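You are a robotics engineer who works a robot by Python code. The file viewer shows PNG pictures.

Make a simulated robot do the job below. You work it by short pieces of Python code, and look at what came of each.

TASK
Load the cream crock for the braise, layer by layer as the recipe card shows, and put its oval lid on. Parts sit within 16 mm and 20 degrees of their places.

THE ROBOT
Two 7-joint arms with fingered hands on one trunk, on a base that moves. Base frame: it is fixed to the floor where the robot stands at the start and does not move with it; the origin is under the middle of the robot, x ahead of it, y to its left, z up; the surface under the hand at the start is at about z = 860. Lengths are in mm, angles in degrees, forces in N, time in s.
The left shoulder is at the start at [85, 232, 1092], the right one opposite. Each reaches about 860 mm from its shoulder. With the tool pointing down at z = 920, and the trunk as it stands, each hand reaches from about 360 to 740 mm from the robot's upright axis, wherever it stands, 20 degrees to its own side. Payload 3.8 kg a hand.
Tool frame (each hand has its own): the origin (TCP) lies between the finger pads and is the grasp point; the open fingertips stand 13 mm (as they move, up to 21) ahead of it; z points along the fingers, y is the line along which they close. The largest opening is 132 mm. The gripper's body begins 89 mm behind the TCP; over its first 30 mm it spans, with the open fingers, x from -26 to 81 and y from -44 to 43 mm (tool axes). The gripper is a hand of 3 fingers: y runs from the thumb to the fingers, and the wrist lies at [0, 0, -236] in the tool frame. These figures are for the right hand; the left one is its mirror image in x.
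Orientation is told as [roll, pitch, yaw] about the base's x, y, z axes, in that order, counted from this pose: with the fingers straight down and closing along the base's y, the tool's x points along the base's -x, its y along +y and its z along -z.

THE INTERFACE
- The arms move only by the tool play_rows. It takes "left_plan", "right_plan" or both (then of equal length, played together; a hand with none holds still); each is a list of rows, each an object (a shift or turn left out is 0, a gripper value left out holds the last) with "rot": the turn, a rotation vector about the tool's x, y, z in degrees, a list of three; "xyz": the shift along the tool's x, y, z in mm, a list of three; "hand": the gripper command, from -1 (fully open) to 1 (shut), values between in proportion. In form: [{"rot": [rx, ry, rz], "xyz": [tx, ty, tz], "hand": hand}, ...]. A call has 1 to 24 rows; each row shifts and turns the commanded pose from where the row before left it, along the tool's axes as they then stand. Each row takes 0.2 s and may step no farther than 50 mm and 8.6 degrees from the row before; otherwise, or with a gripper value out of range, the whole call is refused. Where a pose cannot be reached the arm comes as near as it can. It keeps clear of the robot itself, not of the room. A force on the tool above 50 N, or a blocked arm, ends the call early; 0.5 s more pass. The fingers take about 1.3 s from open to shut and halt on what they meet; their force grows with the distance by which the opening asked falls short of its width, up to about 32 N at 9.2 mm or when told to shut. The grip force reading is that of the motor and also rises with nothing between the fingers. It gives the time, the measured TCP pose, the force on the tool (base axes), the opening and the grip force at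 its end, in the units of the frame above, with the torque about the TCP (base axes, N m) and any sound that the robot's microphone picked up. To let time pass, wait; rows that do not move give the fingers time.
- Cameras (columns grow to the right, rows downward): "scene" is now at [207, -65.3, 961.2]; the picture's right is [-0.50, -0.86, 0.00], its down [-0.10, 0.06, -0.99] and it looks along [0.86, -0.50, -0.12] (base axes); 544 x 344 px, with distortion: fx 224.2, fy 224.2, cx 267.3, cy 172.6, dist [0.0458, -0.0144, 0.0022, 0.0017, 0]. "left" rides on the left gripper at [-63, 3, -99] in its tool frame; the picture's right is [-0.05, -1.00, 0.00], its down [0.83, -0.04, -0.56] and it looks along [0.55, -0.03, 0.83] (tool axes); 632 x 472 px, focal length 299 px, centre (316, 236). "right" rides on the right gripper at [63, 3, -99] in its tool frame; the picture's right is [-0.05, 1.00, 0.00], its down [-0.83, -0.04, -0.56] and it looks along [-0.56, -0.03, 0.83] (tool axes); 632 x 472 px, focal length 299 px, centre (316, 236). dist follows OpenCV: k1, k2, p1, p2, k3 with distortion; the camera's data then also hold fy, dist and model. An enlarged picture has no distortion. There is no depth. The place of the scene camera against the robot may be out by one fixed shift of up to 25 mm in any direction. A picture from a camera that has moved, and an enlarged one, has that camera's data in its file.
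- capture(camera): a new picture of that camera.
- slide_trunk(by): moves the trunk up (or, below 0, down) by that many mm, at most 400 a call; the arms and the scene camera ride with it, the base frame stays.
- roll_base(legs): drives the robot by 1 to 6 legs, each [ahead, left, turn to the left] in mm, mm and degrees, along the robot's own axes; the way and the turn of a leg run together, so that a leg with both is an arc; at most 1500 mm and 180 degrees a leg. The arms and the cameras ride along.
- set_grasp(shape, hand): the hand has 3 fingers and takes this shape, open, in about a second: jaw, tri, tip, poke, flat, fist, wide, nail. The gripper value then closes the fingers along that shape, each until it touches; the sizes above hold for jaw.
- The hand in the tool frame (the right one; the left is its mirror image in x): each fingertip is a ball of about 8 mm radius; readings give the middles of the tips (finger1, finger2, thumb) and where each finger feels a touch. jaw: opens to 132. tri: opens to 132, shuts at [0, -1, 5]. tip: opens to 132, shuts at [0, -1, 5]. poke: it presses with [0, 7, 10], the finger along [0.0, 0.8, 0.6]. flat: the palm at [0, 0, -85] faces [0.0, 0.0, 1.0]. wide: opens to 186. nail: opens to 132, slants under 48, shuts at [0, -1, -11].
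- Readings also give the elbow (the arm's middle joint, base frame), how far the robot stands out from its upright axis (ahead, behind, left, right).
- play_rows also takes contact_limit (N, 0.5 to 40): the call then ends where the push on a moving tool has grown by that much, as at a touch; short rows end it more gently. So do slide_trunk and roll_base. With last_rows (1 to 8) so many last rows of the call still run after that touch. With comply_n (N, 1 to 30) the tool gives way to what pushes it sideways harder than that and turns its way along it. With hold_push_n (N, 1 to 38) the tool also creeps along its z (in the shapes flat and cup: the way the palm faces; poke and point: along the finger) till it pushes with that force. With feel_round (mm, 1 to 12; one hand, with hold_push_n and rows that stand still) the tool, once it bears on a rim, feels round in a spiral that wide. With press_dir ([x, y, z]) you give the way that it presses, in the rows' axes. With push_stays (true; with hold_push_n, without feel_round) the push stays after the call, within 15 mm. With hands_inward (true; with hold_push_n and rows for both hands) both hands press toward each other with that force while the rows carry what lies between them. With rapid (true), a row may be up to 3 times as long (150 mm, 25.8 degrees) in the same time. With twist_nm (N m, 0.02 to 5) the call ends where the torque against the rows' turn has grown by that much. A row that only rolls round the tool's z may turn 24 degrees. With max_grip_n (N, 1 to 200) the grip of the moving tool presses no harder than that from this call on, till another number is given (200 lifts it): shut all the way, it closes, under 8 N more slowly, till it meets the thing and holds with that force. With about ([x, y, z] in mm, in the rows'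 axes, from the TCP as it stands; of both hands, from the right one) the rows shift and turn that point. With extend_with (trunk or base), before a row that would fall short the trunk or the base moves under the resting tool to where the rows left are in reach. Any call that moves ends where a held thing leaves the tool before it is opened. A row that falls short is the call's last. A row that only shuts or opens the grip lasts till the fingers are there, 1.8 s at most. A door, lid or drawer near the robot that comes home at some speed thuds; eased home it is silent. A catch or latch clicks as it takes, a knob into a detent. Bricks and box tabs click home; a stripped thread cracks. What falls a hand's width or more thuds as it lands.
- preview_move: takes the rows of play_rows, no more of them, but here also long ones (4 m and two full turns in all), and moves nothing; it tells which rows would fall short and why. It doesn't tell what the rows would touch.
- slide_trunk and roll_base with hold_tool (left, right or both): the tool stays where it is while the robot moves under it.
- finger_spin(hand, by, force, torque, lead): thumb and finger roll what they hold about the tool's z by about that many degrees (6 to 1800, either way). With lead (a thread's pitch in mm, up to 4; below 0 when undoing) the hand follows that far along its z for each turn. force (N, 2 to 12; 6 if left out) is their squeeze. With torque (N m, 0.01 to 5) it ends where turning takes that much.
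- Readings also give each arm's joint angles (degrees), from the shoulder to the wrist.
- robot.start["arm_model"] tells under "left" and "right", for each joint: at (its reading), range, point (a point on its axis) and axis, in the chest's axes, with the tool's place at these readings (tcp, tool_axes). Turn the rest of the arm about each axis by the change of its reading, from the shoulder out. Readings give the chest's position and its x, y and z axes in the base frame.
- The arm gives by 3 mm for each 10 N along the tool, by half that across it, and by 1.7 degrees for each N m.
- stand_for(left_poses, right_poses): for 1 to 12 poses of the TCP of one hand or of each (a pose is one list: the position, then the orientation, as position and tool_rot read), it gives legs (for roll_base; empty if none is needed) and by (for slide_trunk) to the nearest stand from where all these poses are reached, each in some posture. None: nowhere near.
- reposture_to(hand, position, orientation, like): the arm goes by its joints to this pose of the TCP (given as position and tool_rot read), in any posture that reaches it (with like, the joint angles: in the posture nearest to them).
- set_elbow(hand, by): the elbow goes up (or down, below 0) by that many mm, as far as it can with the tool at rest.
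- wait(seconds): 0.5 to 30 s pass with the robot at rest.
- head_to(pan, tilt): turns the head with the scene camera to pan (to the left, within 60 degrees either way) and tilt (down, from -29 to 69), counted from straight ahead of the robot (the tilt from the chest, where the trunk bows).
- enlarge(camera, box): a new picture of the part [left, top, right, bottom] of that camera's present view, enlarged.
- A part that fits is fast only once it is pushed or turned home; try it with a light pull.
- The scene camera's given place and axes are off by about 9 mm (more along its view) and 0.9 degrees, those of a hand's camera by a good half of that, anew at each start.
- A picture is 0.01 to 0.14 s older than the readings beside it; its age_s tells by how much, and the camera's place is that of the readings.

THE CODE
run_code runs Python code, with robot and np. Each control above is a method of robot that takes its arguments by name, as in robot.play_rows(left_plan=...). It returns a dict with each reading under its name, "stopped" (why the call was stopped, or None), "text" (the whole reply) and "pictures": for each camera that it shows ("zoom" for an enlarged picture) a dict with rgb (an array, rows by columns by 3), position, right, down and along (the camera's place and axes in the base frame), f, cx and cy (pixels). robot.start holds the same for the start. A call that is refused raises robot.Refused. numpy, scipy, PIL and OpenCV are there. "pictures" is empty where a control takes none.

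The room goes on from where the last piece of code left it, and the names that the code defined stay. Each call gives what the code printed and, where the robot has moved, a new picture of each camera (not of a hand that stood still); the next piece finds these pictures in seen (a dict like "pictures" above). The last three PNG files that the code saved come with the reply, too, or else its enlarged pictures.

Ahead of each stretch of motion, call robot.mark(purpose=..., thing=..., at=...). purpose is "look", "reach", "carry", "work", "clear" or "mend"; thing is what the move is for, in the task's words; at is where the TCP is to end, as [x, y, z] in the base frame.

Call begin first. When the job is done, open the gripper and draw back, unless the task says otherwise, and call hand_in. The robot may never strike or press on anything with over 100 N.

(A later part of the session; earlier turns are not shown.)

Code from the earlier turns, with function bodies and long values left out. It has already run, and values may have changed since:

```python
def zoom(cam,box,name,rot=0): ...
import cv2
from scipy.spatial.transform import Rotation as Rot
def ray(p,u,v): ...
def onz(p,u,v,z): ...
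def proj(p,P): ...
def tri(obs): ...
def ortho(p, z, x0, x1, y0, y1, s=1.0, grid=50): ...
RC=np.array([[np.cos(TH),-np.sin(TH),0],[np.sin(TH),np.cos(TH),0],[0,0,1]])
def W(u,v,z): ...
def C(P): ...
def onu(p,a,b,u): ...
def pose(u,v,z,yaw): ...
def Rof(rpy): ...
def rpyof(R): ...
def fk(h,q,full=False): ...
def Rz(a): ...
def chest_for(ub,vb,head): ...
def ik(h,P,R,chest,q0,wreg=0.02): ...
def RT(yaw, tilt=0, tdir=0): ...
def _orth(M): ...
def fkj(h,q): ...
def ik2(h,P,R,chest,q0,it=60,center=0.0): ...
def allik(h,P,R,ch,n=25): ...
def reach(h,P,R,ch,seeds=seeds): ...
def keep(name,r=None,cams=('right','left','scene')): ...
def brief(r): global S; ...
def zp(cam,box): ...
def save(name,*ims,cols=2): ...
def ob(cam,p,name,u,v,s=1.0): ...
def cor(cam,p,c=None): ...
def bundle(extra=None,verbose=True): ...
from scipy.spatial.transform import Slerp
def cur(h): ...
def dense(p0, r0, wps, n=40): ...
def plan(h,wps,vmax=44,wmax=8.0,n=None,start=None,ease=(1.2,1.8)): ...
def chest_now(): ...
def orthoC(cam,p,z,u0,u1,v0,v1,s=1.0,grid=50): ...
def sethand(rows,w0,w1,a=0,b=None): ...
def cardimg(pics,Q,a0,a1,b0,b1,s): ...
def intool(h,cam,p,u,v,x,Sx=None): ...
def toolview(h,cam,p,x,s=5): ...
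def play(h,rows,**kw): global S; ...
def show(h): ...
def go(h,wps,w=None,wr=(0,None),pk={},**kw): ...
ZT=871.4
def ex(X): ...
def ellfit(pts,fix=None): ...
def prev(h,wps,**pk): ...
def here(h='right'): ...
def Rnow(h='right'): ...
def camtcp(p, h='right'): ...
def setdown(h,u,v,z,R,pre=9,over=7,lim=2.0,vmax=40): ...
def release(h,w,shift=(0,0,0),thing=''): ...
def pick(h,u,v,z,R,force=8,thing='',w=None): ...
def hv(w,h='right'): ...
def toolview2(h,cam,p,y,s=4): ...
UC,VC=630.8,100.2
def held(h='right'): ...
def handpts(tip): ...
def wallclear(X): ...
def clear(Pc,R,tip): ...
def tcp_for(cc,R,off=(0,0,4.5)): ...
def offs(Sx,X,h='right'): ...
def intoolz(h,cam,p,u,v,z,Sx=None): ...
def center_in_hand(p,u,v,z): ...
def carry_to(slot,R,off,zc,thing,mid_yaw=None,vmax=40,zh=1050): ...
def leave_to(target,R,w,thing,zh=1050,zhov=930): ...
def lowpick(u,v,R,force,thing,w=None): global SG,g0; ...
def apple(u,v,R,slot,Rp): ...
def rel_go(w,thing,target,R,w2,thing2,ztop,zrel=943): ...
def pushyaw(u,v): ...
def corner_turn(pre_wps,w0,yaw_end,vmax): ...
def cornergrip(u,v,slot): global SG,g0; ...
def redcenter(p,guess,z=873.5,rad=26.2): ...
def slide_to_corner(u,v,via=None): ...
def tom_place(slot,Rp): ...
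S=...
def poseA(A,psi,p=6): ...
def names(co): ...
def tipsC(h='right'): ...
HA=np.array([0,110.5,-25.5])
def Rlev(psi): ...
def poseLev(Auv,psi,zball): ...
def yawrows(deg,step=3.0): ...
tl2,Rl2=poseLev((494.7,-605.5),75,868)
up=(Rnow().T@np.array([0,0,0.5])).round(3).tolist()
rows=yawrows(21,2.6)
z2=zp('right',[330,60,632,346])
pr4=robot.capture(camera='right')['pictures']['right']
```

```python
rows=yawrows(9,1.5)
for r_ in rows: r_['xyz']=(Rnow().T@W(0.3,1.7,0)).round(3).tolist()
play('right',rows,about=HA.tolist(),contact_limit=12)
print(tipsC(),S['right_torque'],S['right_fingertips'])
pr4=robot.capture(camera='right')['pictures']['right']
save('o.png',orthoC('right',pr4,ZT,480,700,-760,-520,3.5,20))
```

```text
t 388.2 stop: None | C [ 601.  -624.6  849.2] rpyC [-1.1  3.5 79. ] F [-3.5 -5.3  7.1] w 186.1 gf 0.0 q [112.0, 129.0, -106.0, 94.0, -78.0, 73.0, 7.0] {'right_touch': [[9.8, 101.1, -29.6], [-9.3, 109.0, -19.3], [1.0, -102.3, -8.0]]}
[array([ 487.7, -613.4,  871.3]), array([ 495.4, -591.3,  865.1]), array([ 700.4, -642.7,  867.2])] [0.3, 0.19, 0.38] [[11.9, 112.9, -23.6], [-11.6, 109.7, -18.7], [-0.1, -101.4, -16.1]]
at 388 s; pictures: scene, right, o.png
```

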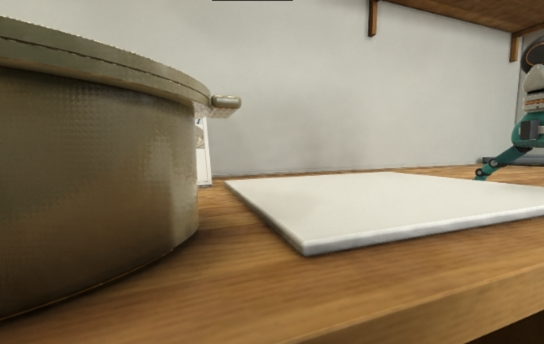

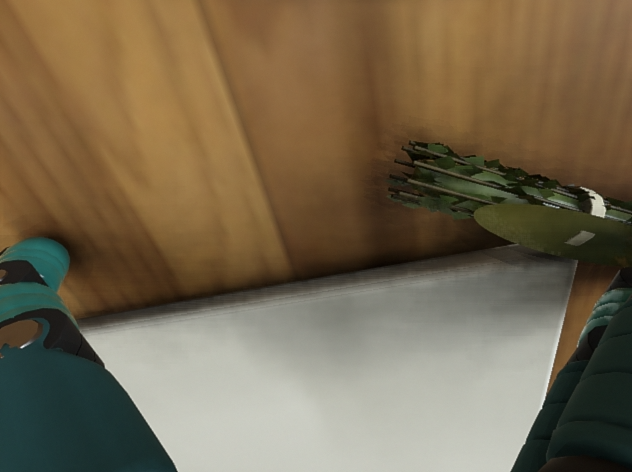

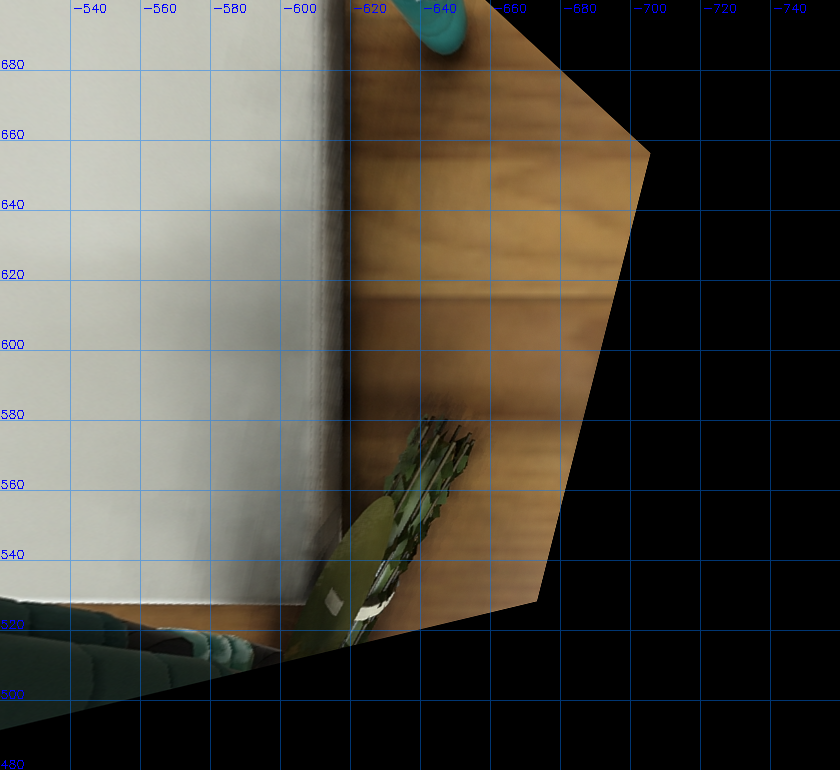

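```python
def prevlong(h,poses):
    rows=[];p_,r_=np.array(S[h+'_position']),Rnow(h)
    for a_,b_ in poses:
        rows.append({'xyz':(r_.T@(a_-p_)).tolist(),'rot':np.degrees(Rot.from_matrix(r_.T@b_).as_rotvec()).tolist()});p_,r_=a_,b_
    return robot.preview_move(**{h+'_plan':rows})['text']
print(robot.start['arm_model']['left']['range'])
for tilt in (60,70):
    RR=RT(90,tilt,90);RR2=RT(180,tilt,90)
    print('R',tilt,prevlong('right',[(W(600,-600,920),RT(79)),(W(640,-280,1080),RR),(W(640,-300,1100),RR2),(W(660,-240,1080),RR2),(W(UC,VC,1060),RT(180))]))
    for yl in (180,0):
        RL=RT(yl,tilt,-90)
        print('L',tilt,yl,prevlong('left',[(W(600,200,1189),RT(130 if yl else 65,30,-80)),(W(660,-100,1130),RL),(W(660,-230,1080),RL)]))
```

```text
[[-66.0, 170.0], [-23.0, 147.0], [-147.0, 147.0], [2.0, 144.0], [-164.0, 164.0], [-115.0, 115.0], [-172.0, 172.0]]
R 60 every row is in reach
right fingertips at the last pose, as now bent (base frame): [[597.0, -261.0, 1082.0], [576.0, -249.0, 1078.0], [672.0, -59.0, 1073.0]]
L 60 180 every row is in reach
left fingertips at the last pose, as now bent (base frame): [[494.0, -500.0, 1140.0], [517.0, -509.0, 1140.0], [534.0, -434.0, 1011.0]]
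L 60 0 every row is in reach
left fingertips at the last pose, as now bent (base frame): [[545.0, -440.0, 1012.0], [523.0, -431.0, 1012.0], [506.0, -504.0, 1141.0]]
R 70 every row is in reach
right fingertips at the last pose, as now bent (base frame): [[597.0, -261.0, 1082.0], [576.0, -249.0, 1078.0], [672.0, -59.0, 1073.0]]
L 70 180 every row is in reach
left fingertips at the last pose, as now bent (base frame): [[499.0, -489.0, 1146.0], [521.0, -498.0, 1146.0], [530.0, -446.0, 1007.0]]
L 70 0 every row is in reach
left fingertips at the last pose, as now bent (base frame): [[540.0, -451.0, 1007.0], [518.0, -442.0, 1007.0], [510.0, -493.0, 1147.0]]
at 388 s; pictures: scene
```

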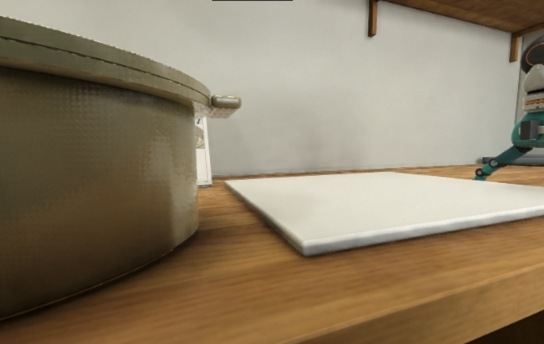

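```python
Acur=C(np.array(S['right_position'])+Rnow()@HA)
tb,Rb=poseLev((Acur[0]-2,Acur[1]-6),68,871)
RR=RT(90,70,90);RL=RT(180,70,-90)
HM=np.array([640,-230,1080.])
tR=HM-RC.T@RR@np.array([8,62,-25.])
tL=HM+np.array([28,0,0])-RC.T@RL@np.array([0,0,125.])
print(Acur,tR,tL)
robot.mark(purpose='mend',thing='herb bundle wedged between the fingertips',at=list(W(*tR)))
go('right',[(W(*tb),Rb,4),(W(tb[0]+3,tb[1],tb[2]+30),Rb)],pk=dict(vmax=14,wmax=5,ease=(1,0)))
c_=here();sl=Slerp([0,1],Rot.from_matrix([Rnow(),RR]))
wR=[(W(c_[0]+25,c_[1]+50,c_[2]+90),sl(0.15).as_matrix(),50),(W(*tR),RR)]
wL=[(W(*tL),RL)]
n_=max(len(plan('right',wR,vmax=40,wmax=7,ease=(1,2.5))[0]),len(plan('left',wL,vmax=40,wmax=7,ease=(2,2.5))[0]))
rR,PR_,RR_=plan('right',wR,n=n_,ease=(1,2.5));rL,PL_,RL_=plan('left',wL,n=n_,ease=(2,2.5))
for k_,r_ in enumerate(rL): r_['hand']=hv(132+(56-132)*min(1,(k_+1)/10),'left')
print(n_,max(np.linalg.norm(r_['xyz']) for r_ in rR+rL),max(np.linalg.norm(r_['rot']) for r_ in rR+rL))
tx=robot.preview_move(left_plan=rL,right_plan=rR)['text'];print(tx)
if 'every row is in reach' in tx and not S['stopped']:
    S=robot.play_rows(left_plan=rL,right_plan=rR);show('right');show('left')
```

```text
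[ 492.3253986  -602.03375724  872.53038608] [ 702.         -203.77152333 1078.96703738] [ 668.         -112.5384224  1122.75251792]
t 389.8 stop: None | C [ 596.8 -650.7  881.3] rpyC [-2.9  3.3 66.8] F [ 1.  -0.3 -0.1] w 186.1 gf 0.1 q [112.0, 130.0, -102.0, 89.0, -77.0, 77.0, 14.0] {'right_touch': [[7.9, 105.1, -26.3], [-8.5, 108.9, -25.6], None]}
16 39.59272122499286 5.796113007870016
every row is in reach
left fingertips at the last pose, as now bent (base frame): [[551.0, -384.0, 1189.0], [573.0, -393.0, 1189.0], [582.0, -340.0, 1049.0]]
right fingertips at the last pose, as now bent (base frame): [[459.0, -437.0, 1073.0], [460.0, -429.0, 1096.0], [659.0, -509.0, 1082.0]]
t 393.5 stop: None | C [ 702.5 -202.  1077.4] rpyC [  0.2 -70.   89.9] F [-0.   0.3  0.2] w 186.1 gf 0.1 q [121.0, 109.0, -93.0, 101.0, -6.0, 64.0, 8.0] {'right_touch': [[8.0, 105.8, -26.1], [-7.8, 109.3, -26.5], None]}
t 393.5 stop: None | C [ 669.3 -113.5 1121.4] rpyC [7.000e+01 1.000e-01 1.799e+02] F [ 0.7 -0.4 -0.1] w 55.5 gf 0.1 q [130.0, 50.0, -80.0, 92.0, -21.0, 36.0, 124.0] {'right_touch': [[8.0, 105.8, -26.1], [-7.8, 109.3, -26.5], None]}
at 393 s; pictures: scene, right, left
```

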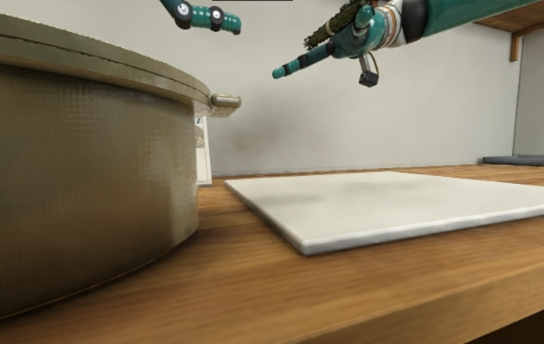

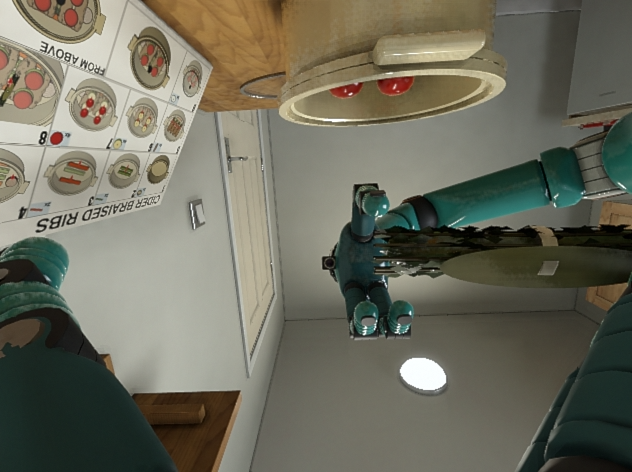

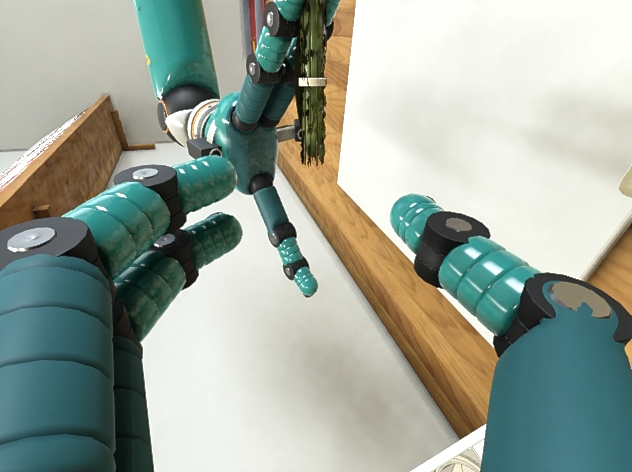

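```python
zr=zp('right',[340,160,632,378]);zl=zp('left',[200,0,420,164]);zs=zp('scene',[260,0,400,88])
pl5=robot.capture(camera='left')['pictures']['left']
def mark_pts(cam,p,Xs,s=2):
    im=cv2.resize(p['rgb'],None,fx=s,fy=s,interpolation=cv2.INTER_CUBIC);q_=cor(cam,p)
    for X in Xs:
        uv=proj(q_,X);cv2.circle(im,tuple(int(round(s*a_)) for a_ in uv),4,(255,0,0),-1)
    return im
def tipsB(h): return [np.array(S[h+'_position'])+Rnow(h)@np.array(a_) for a_ in S[h+'_fingertips']]
allt=tipsB('right')+tipsB('left')
save('z1.png',mark_pts('right',zr,allt));save('z2.png',mark_pts('left',pl5,allt));save('z3.png',mark_pts('scene',zs,allt))
```

```text
at 393 s; pictures: z1.png, z2.png, z3.png
```

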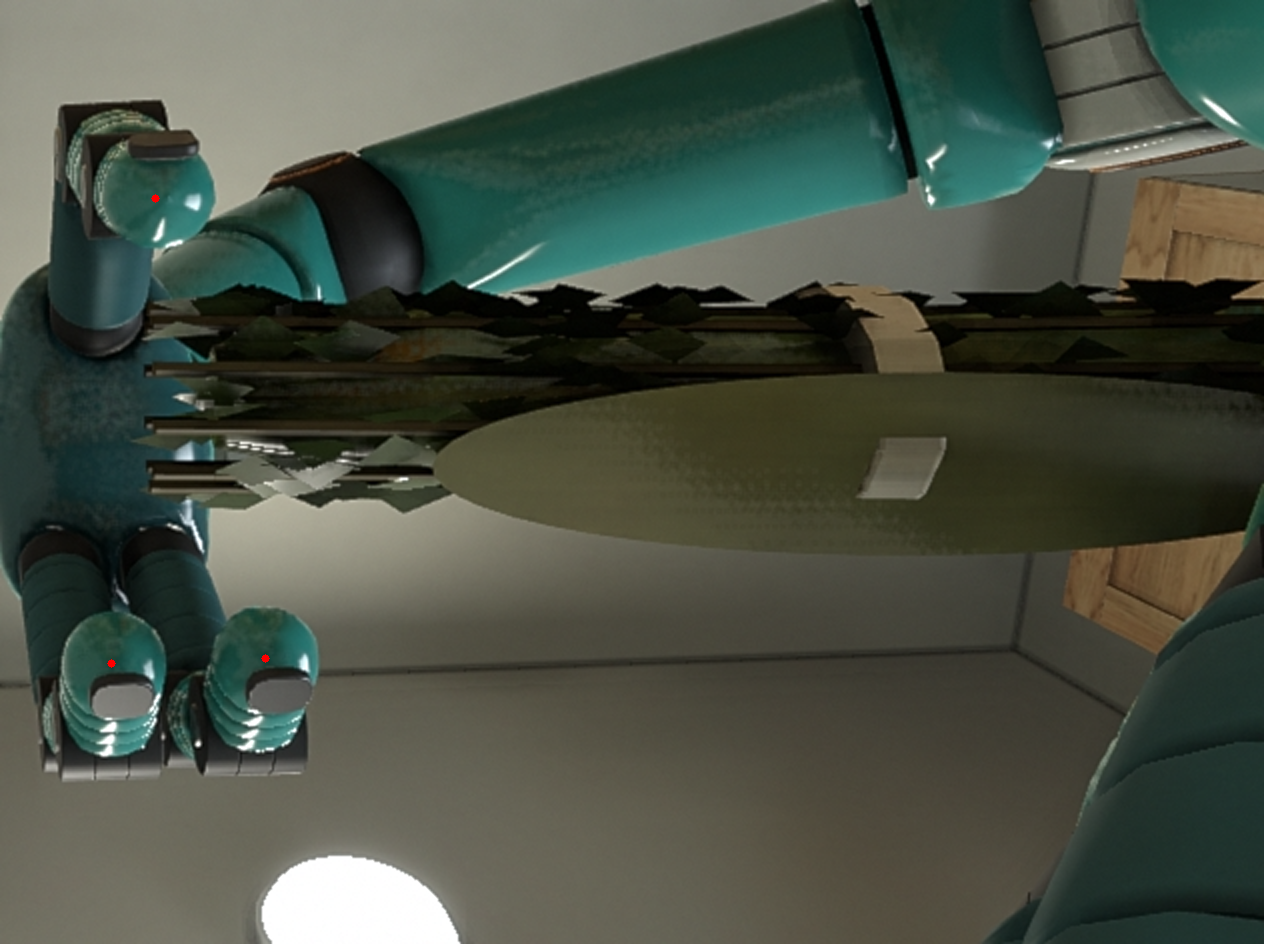

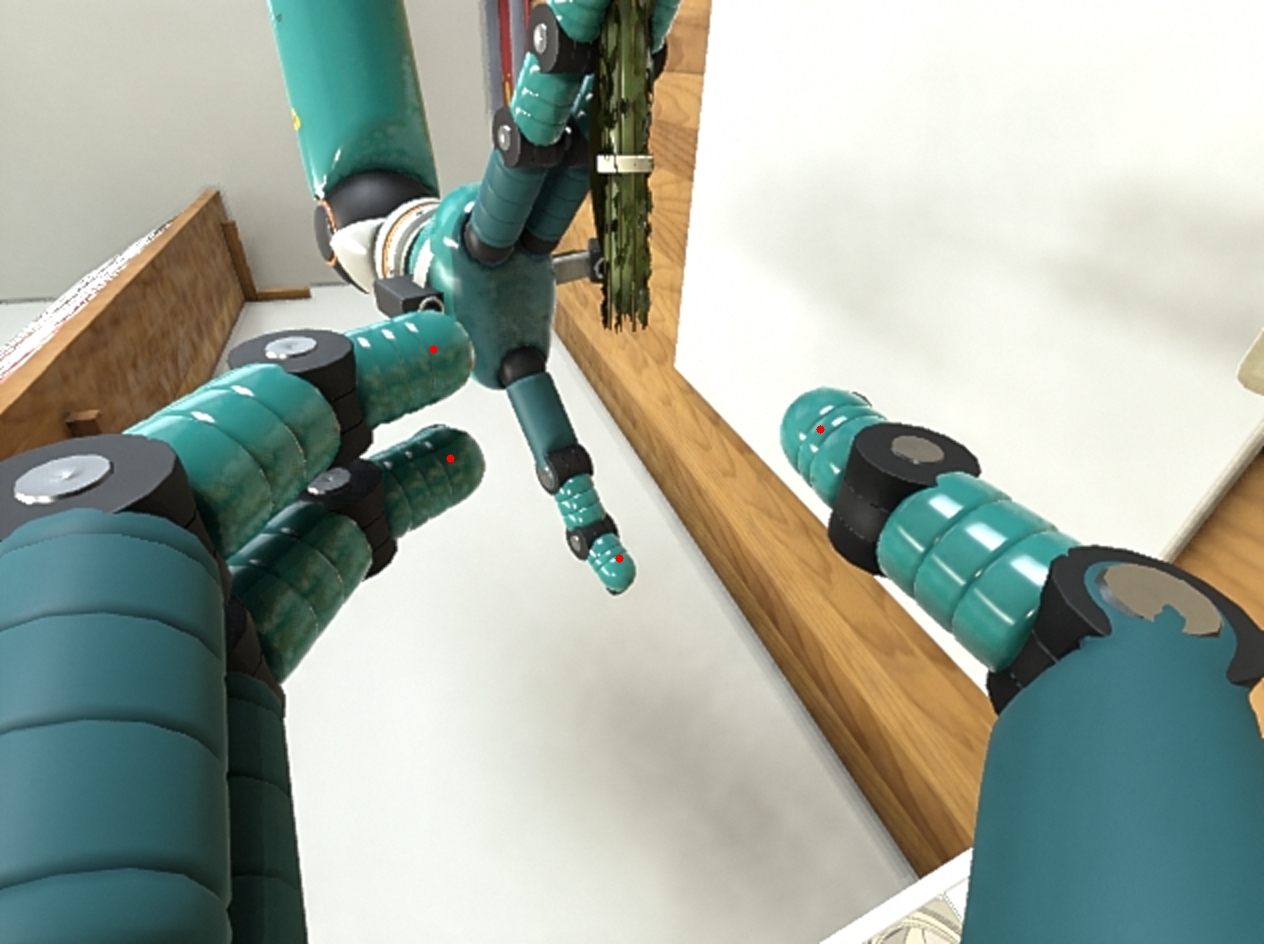

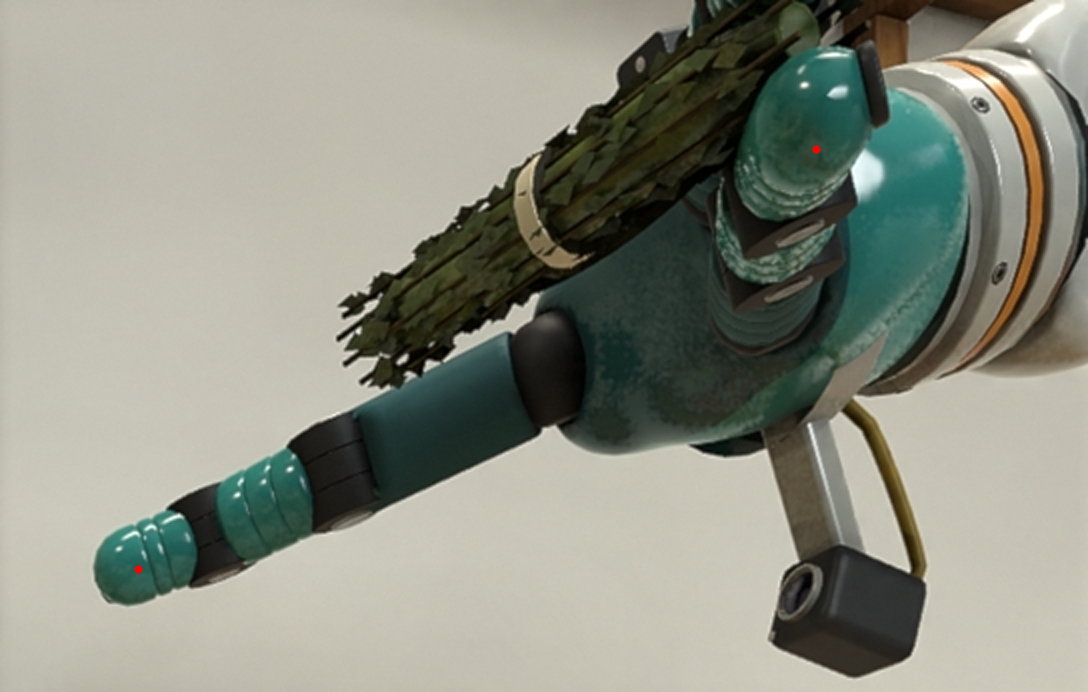

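```python
Ph=np.array(S['right_position']);Rh=Rnow()
qr=cor('right',zr);ql=cor('left',pl5);qs=cor('scene',zs)
for nm,a_,b_,c2 in [('free',(150,395),(625+4,322-10),(372,347)),('twine',(872,385),(625+4,163-10),(565,215))]:
    for obs in ([(qr,a_[0]/2,a_[1]/2),(ql,b_[0]/2,b_[1]/2)],[(qr,a_[0]/2,a_[1]/2),(qs,c2[0]/2,(c2[1]+15)/2)]):
        X,e_=tri(obs);print(nm,C(X).round(1),(Rh.T@(X-Ph)).round(1),np.round(e_,1))
print(S['right_fingertips'],S['right_touch'],S['left_fingertips'])
# leaf: tip and centre rays
```

```text
free [ 690.9 -229.9 1079.5] [  7.6  11.6 -27. ] [0.7 0.7]
free [ 688.9 -215.3 1084.4] [ -2.   13.6 -14.9] [0.3 0.3]
twine [ 636.1 -220.3 1084.8] [ -0.6  66.4 -19.6] [0.2 0.2]
twine [ 637.2 -220.3 1084. ] [  0.1  65.3 -19.4] [0.9 0.9]
[[12.1, 110.5, -21.7], [-12.2, 113.2, -22.7], [-0.1, -101.4, -16.1]] [[8.0, 105.8, -26.1], [-7.8, 109.3, -26.5], None] [[-12.3, 36.3, 4.7], [11.5, 36.2, 5.0], [0.1, -37.0, 3.9]]
at 393 s; pictures: none, as the robot has not moved
```

```python
HB=np.array([-1.5,13.6,-15.3]);HA=np.array([0,111,-24.5])
ax_=Rh@(HB-HA);ax_/=np.linalg.norm(ax_)
G_=Ph+Rh@(HB+(HA-HB)*(37-13.6)/(111-13.6))
zl_=Rnow('left')[:,2];zl_=zl_-ax_*(zl_@ax_);zl_/=np.linalg.norm(zl_)
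RL2=np.stack([ax_,np.cross(zl_,ax_),zl_],1);print(C(ax_).round(3),C(G_).round(1),np.degrees(Rot.from_matrix(Rnow('left').T@RL2).as_rotvec()).round(1))
TL=G_-RL2@np.array([0,0,2.5])
wL=[(TL-RL2[:,2]*45,RL2,20),(TL-RL2[:,2]*10,RL2)]
if prev('left',wL+[(TL,RL2)]):
    robot.mark(purpose='mend',thing='herb bundle: take it with the left hand',at=list(TL))
    go('left',wL,pk=dict(vmax=24,ease=(1.5,2.5)))
    if not S['stopped']:
        go('left',[(TL,RL2)],pk=dict(vmax=4,ease=(0,0)),contact_limit=3)
    print((RL2.T@(np.array(S['left_position'])-TL)).round(1),S.get('left_touch'))
    zr=zp('right',[340,130,632,348]);zs=zp('scene',[240,0,380,88])
    allt=tipsB('right')+tipsB('left')
    save('z1.png',mark_pts('right',zr,allt));save('z3.png',mark_pts('scene',zs,allt))
```

```text
[ 0.995  0.095 -0.019] [ 665.5 -218.1 1084.5] [ 0.1  4.8 -3. ]
t 395.2 stop: None | C [ 661.8 -206.1 1089.1] rpyC [  69.5   -1.1 -174.5] F [-0.5 -0.7 -1.1] w 55.5 gf 0.1 q [136.0, 38.0, -88.0, 92.0, -23.0, 19.0, 132.0] {'right_touch': [[7.9, 105.6, -24.8], [-8.7, 108.2, -26.6], None]}
t 396.3 stop: None | C [ 667.4 -216.2 1085.7] rpyC [  70.    -1.3 -174.5] F [ 0.3  0.5 -0.3] w 55.5 gf 0.1 q [135.0, 36.0, -88.0, 90.0, -22.0, 19.0, 131.0] {'right_touch': [[7.5, 105.6, -25.0], [-7.7, 107.8, -25.5], None]}
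[2.1 0.6 0.5] None
at 396 s; pictures: scene, left, z1.png, z3.png
```

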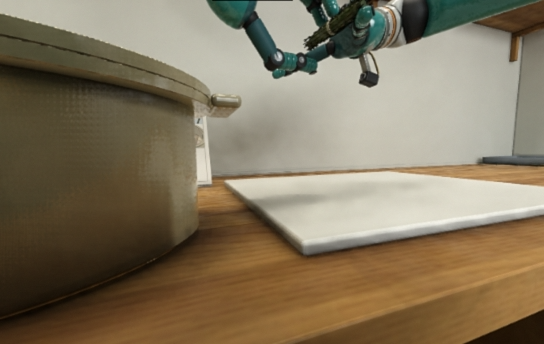

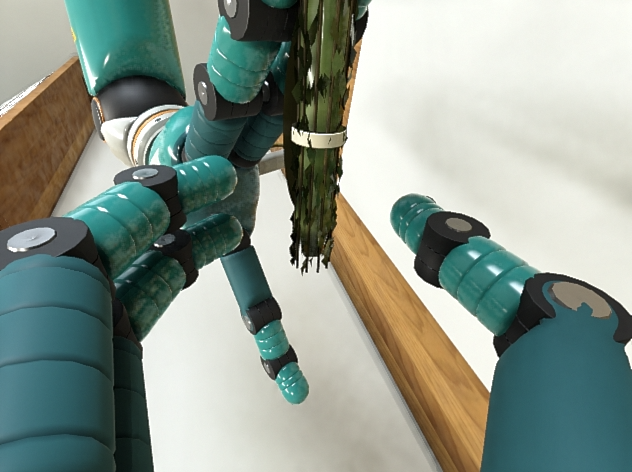

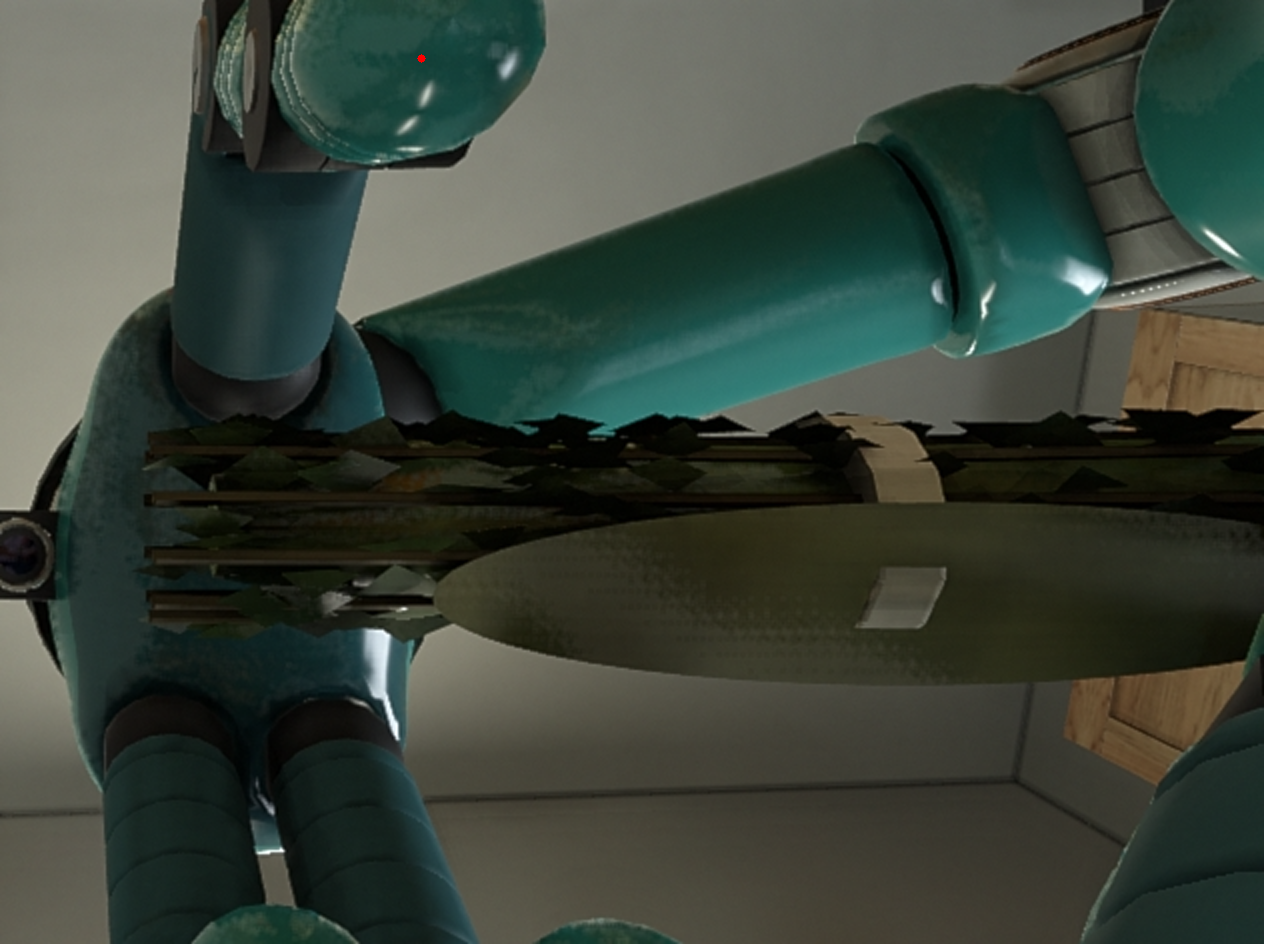

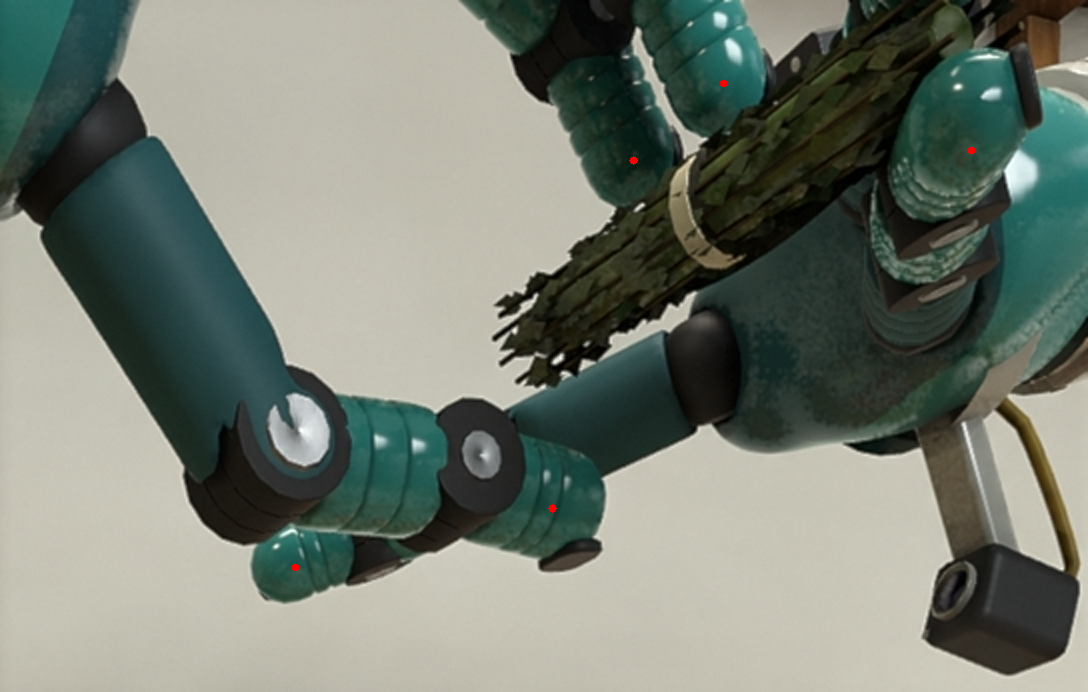

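```python
pl6=seen['left'];Pl=np.array(S['left_position']);Rl_=Rnow('left')
Ph=np.array(S['right_position']);Rh=Rnow()
for nm,uv,Xr in [('twine',(319,141),(0,65.3,-19.4)),('free',(311,266),(-1.5,13.6,-15.3))]:
    Xl=Rl_.T@(Ph+Rh@np.array(Xr)-Pl);print(nm,Xl.round(1),intool('left','left',pl6,uv[0],uv[1],Xl[0]).round(1))
    X,e_=tri([(cor('left',pl6),*uv),(cor('right',zr),*({'twine':(872/2,515/2),'free':(150/2,527/2)}[nm]))]);print('  tri',(Rl_.T@(X-Pl)).round(1),np.round(e_,1))
```

```text
twine [-30.7  -1.7   2.3] [-30.7  -0.3 -14.5]
  tri [-19.8  -0.6  22.1] [0.6 0.6]
free [21.2 -0.5  2.4] [21.2 -0.1 -6.5]
  tri [20.4 -0.3 -7.5] [0.2 0.2]
at 396 s; pictures: none, as the robot has not moved
```

```python
play('left',[{'hand':1.0},{'hand':1.0},{'hand':1.0}],max_grip_n=22)
print(S['left_fingertips'],S.get('left_touch'),S.get('left_mean force'),S.get('right_mean force'))
zs=zp('scene',[240,0,380,88]);save('z3.png',zs)
```

```text
t 399.4 stop: stopped in row 3 (left hand): the held thing left the tool; the commanded pose is now the measured one | C [ 667.5 -216.1 1085.7] rpyC [  70.    -1.3 -174.4] F [-0.4 -0.3  0. ] w 0.3 gf 10.0 q [135.0, 36.0, -88.0, 90.0, -22.0, 19.0, 131.0] {'right_touch': [[8.3, 108.5, -22.6], [-7.8, 108.2, -25.9], None]}
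[[-12.5, 3.2, 3.6], [12.3, 3.0, 3.1], [-0.1, -5.7, 2.8]] None [-0.04, -0.07, -0.11] [-0.2, -0.06, -0.03]
at 399 s; pictures: scene, left, z3.png
```

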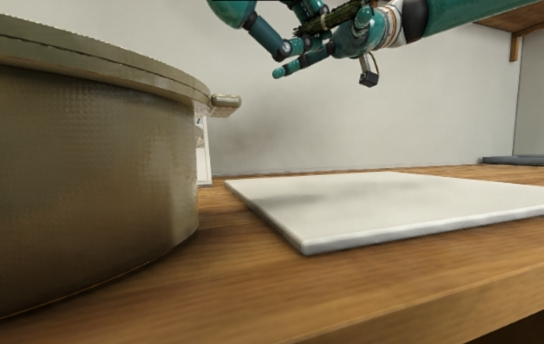

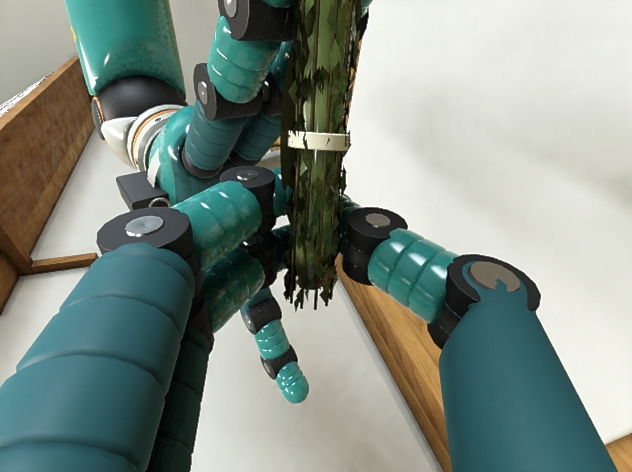

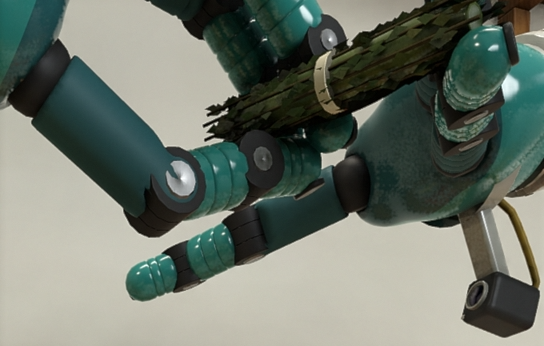

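```python
play('left',[{'hand':hv(40,'left')}])
zr=zp('right',[300,160,632,408]);zs=zp('scene',[270,0,380,70]);pl6=robot.capture(camera='left')['pictures']['left']
allt=tipsB('right')+tipsB('left')
save('z1.png',mark_pts('right',zr,allt));save('z2.png',mark_pts('left',pl6,allt));save('z3.png',mark_pts('scene',zs,allt))
print(S['left_fingertips'],S['right_fingertips'],S['right_touch'])
print([(proj(cor('scene',zs),X)*2).round() for X in allt])
```

```text
t 400.9 stop: None | C [ 667.5 -215.9 1085.8] rpyC [  70.    -1.3 -174.4] F [ 0.3 -0.2  0.5] w 40.1 gf 0.1 q [135.0, 36.0, -88.0, 90.0, -22.0, 19.0, 131.0] {'right_touch': [[8.1, 110.2, -23.8], [-8.3, 108.9, -26.0], None]}
[[-11.7, 27.8, 6.0], [12.0, 27.2, 4.9], [-0.1, -29.1, 4.3]] [[11.9, 110.7, -22.6], [-12.2, 114.0, -24.6], [-0.1, -101.4, -16.1]] [[8.1, 110.2, -23.8], [-8.3, 108.9, -26.0], None]
[array([949., 187.]), array([932., -86.]), array([ 78., 724.]), array([609., 172.]), array([487., 263.]), array([424., 595.])]
at 401 s; pictures: scene, left, z1.png, z2.png, z3.png
```

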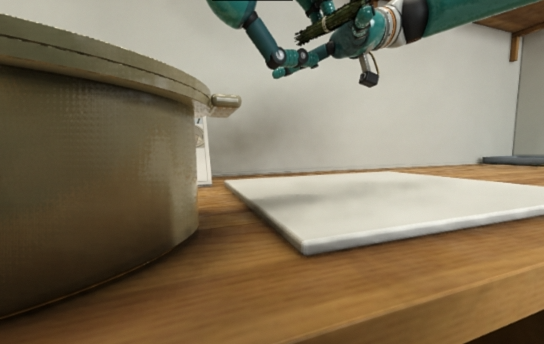

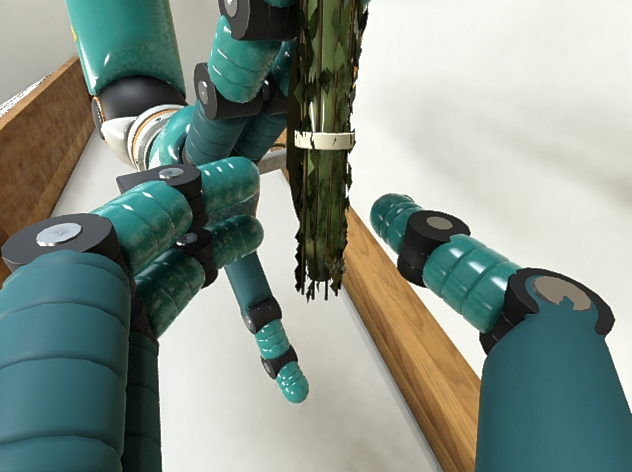

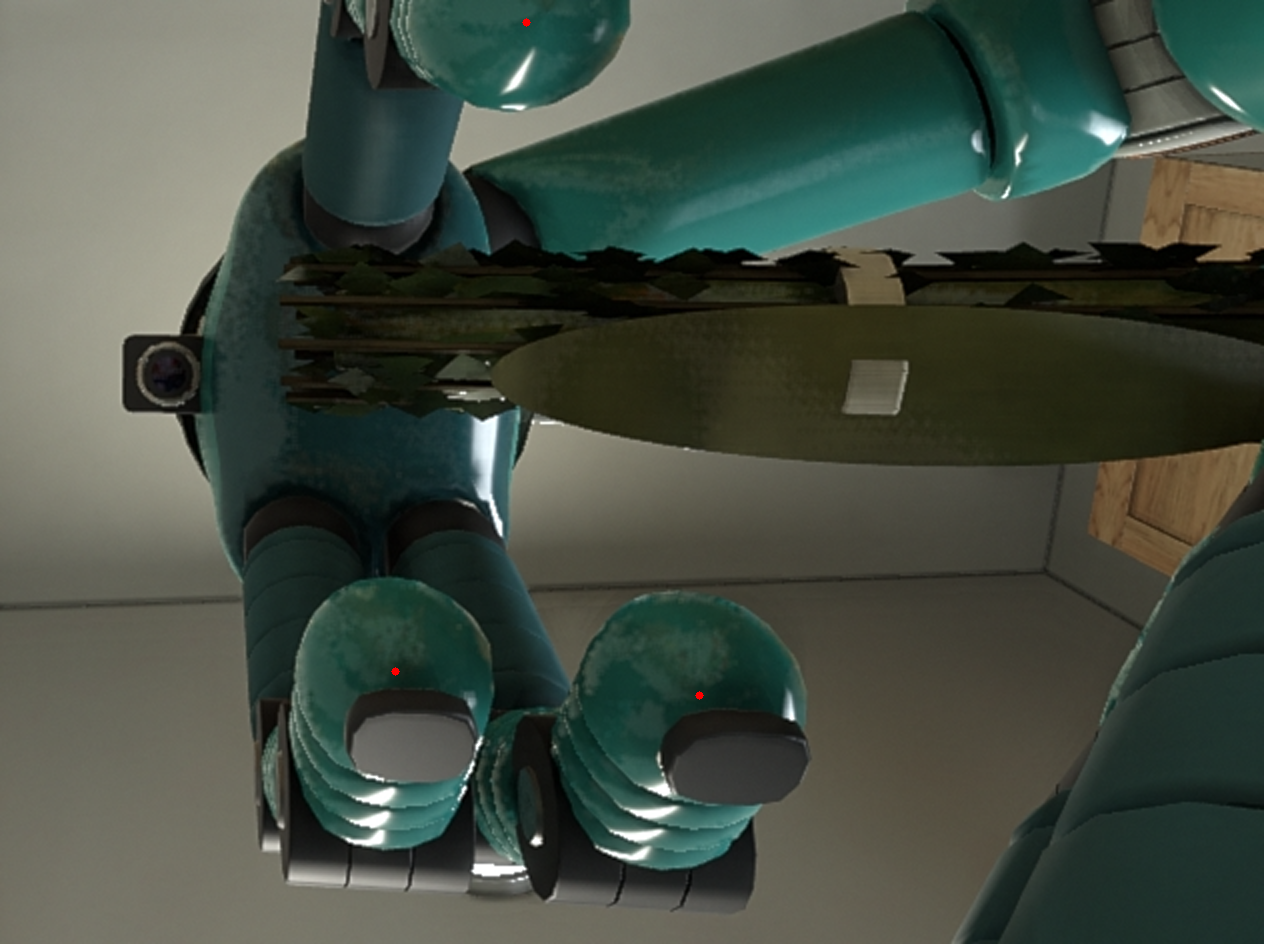

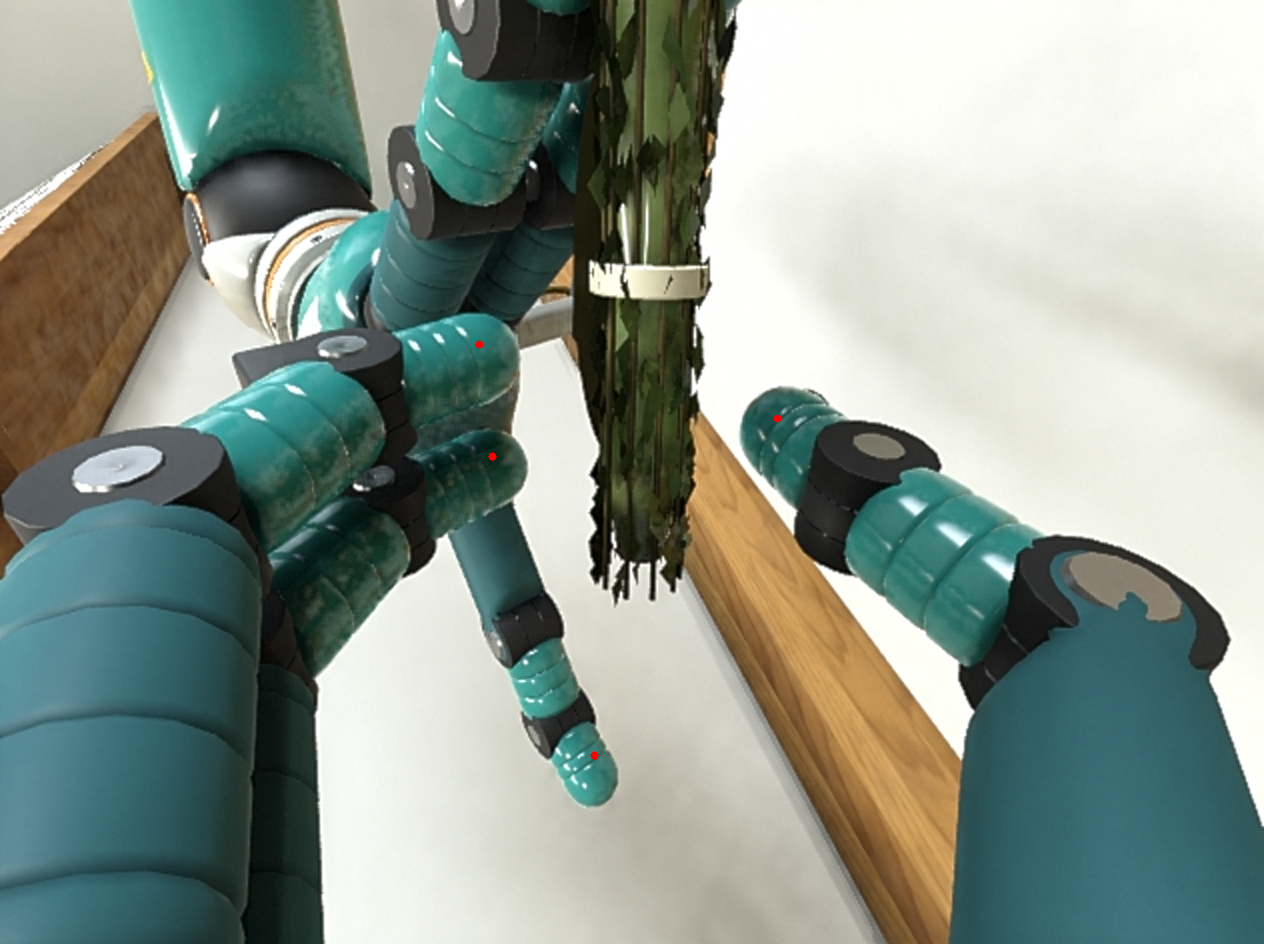

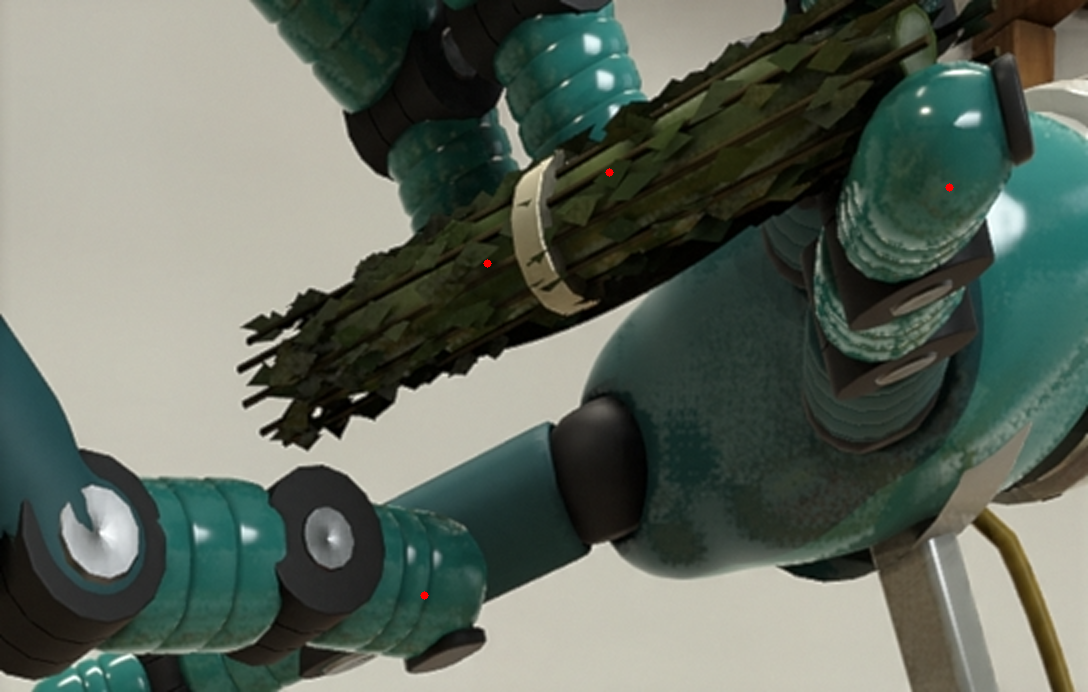

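```python
Ph=np.array(S['right_position']);Rh=Rnow();Pl=np.array(S['left_position']);Rl_=Rnow('left')
qr=cor('right',zr);ql=cor('left',pl6);qs=cor('scene',zs)
out={}
for nm,a_,b_,c2 in [('free',(288,332),(638,580-11),(278+3,378+14)),('twine',(868,325),(648,278-9),(572+7,232+25))]:
    o_r=(qr,a_[0]/2,a_[1]/2);o_l=(ql,b_[0]/2,b_[1]/2);o_s=(qs,c2[0]/2,c2[1]/2)
    for tag,obs in (('rs',[o_r,o_s]),('ls',[o_l,o_s]),('rl',[o_r,o_l]),('all',[o_r,o_l,o_s])):
        X,e_=tri(obs);print(nm,tag,'R',(Rh.T@(X-Ph)).round(1),'L',(Rl_.T@(X-Pl)).round(1),np.round(e_,1))
    out[nm]=X
print(np.linalg.norm(out['free']-out['twine']))
```

```text
free rs R [-12.2  17.4   0.3] L [ 19.   -2.5 -16.4] [0.4 0.4]
free ls R [-12.6  16.7   0.8] L [ 19.7  -2.5 -17. ] [1.1 1.1]
free rl R [-13.6  17.6   2.7] L [ 19.   -3.  -19.2] [0. 0.]
free all R [-12.6  17.2   1.1] L [ 19.3  -2.7 -17.2] [0.2 1.2 1.1]
twine rs R [ -4.2  67.3 -12. ] L [-32.   -3.4  -6. ] [0.3 0.3]
twine ls R [ -4.8  65.  -13.6] L [-29.9  -1.8  -5. ] [0. 0.]
twine rl R [  0.8  62.  -19.2] L [-27.5  -2.3   3.1] [0.2 0.2]
twine all R [ -4.3  65.8 -13.3] L [-30.6  -2.4  -5. ] [1.2 1.  0.4]
51.39449664627162
at 401 s; pictures: none, as the robot has not moved
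```

```python
Fe=Ph+Rh@np.array([-12.5,17.2,0.9]);Tw=Ph+Rh@np.array([-4.4,66.2,-12.7])
ax_=(Fe-Tw)/np.linalg.norm(Fe-Tw);G_=Fe-ax_*30
zl_=Rl_[:,2]-ax_*(Rl_[:,2]@ax_);zl_/=np.linalg.norm(zl_)
RL2=np.stack([ax_,np.cross(zl_,ax_),zl_],1);TL=G_-RL2@np.array([0,-0.5,5.0])
print((Rl_.T@(TL-Pl)).round(1),np.degrees(Rot.from_matrix(Rl_.T@RL2).as_rotvec()).round(1))
if prev('left',[(TL,RL2)]):
    robot.mark(purpose='mend',thing='herb bundle: take it with the left hand',at=list(TL))
    go('left',[(TL,RL2)],pk=dict(vmax=5,wmax=2.5,ease=(1,2)),contact_limit=3)
    print((RL2.T@(np.array(S['left_position'])-TL)).round(1),S.get('left_touch'))
    zr=zp('right',[300,160,632,408]);zs=zp('scene',[270,0,380,70]);pl6=robot.capture(camera='left')['pictures']['left']
    allt=tipsB('right')+tipsB('left')
    save('z1.png',mark_pts('right',zr,allt));save('z2.png',mark_pts('left',pl6,allt));save('z3.png',mark_pts('scene',zs,allt))
    print([(proj(cor('scene',zs),X)*2).round() for X in allt])
```

```text
[-11.1  -2.2 -15.2] [-0.  12.9  0.1]
t 402.9 stop: None | C [ 654.5 -201.2 1087.8] rpyC [  70.2    3.3 -162.4] F [-0.  -0.2 -0.1] w 40.0 gf 0.1 q [151.0, 39.0, -104.0, 105.0, -19.0, -4.0, 140.0] {'right_touch': [[7.4, 109.1, -23.8], [-8.2, 108.2, -26.0], None]}
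[-0.4 -1.6 -0.4] None
[array([949., 189.]), array([932., -84.]), array([ 78., 725.]), array([580.,  95.]), array([428., 169.]), array([372., 529.])]
at 403 s; pictures: scene, left, z1.png, z2.png, z3.png
```

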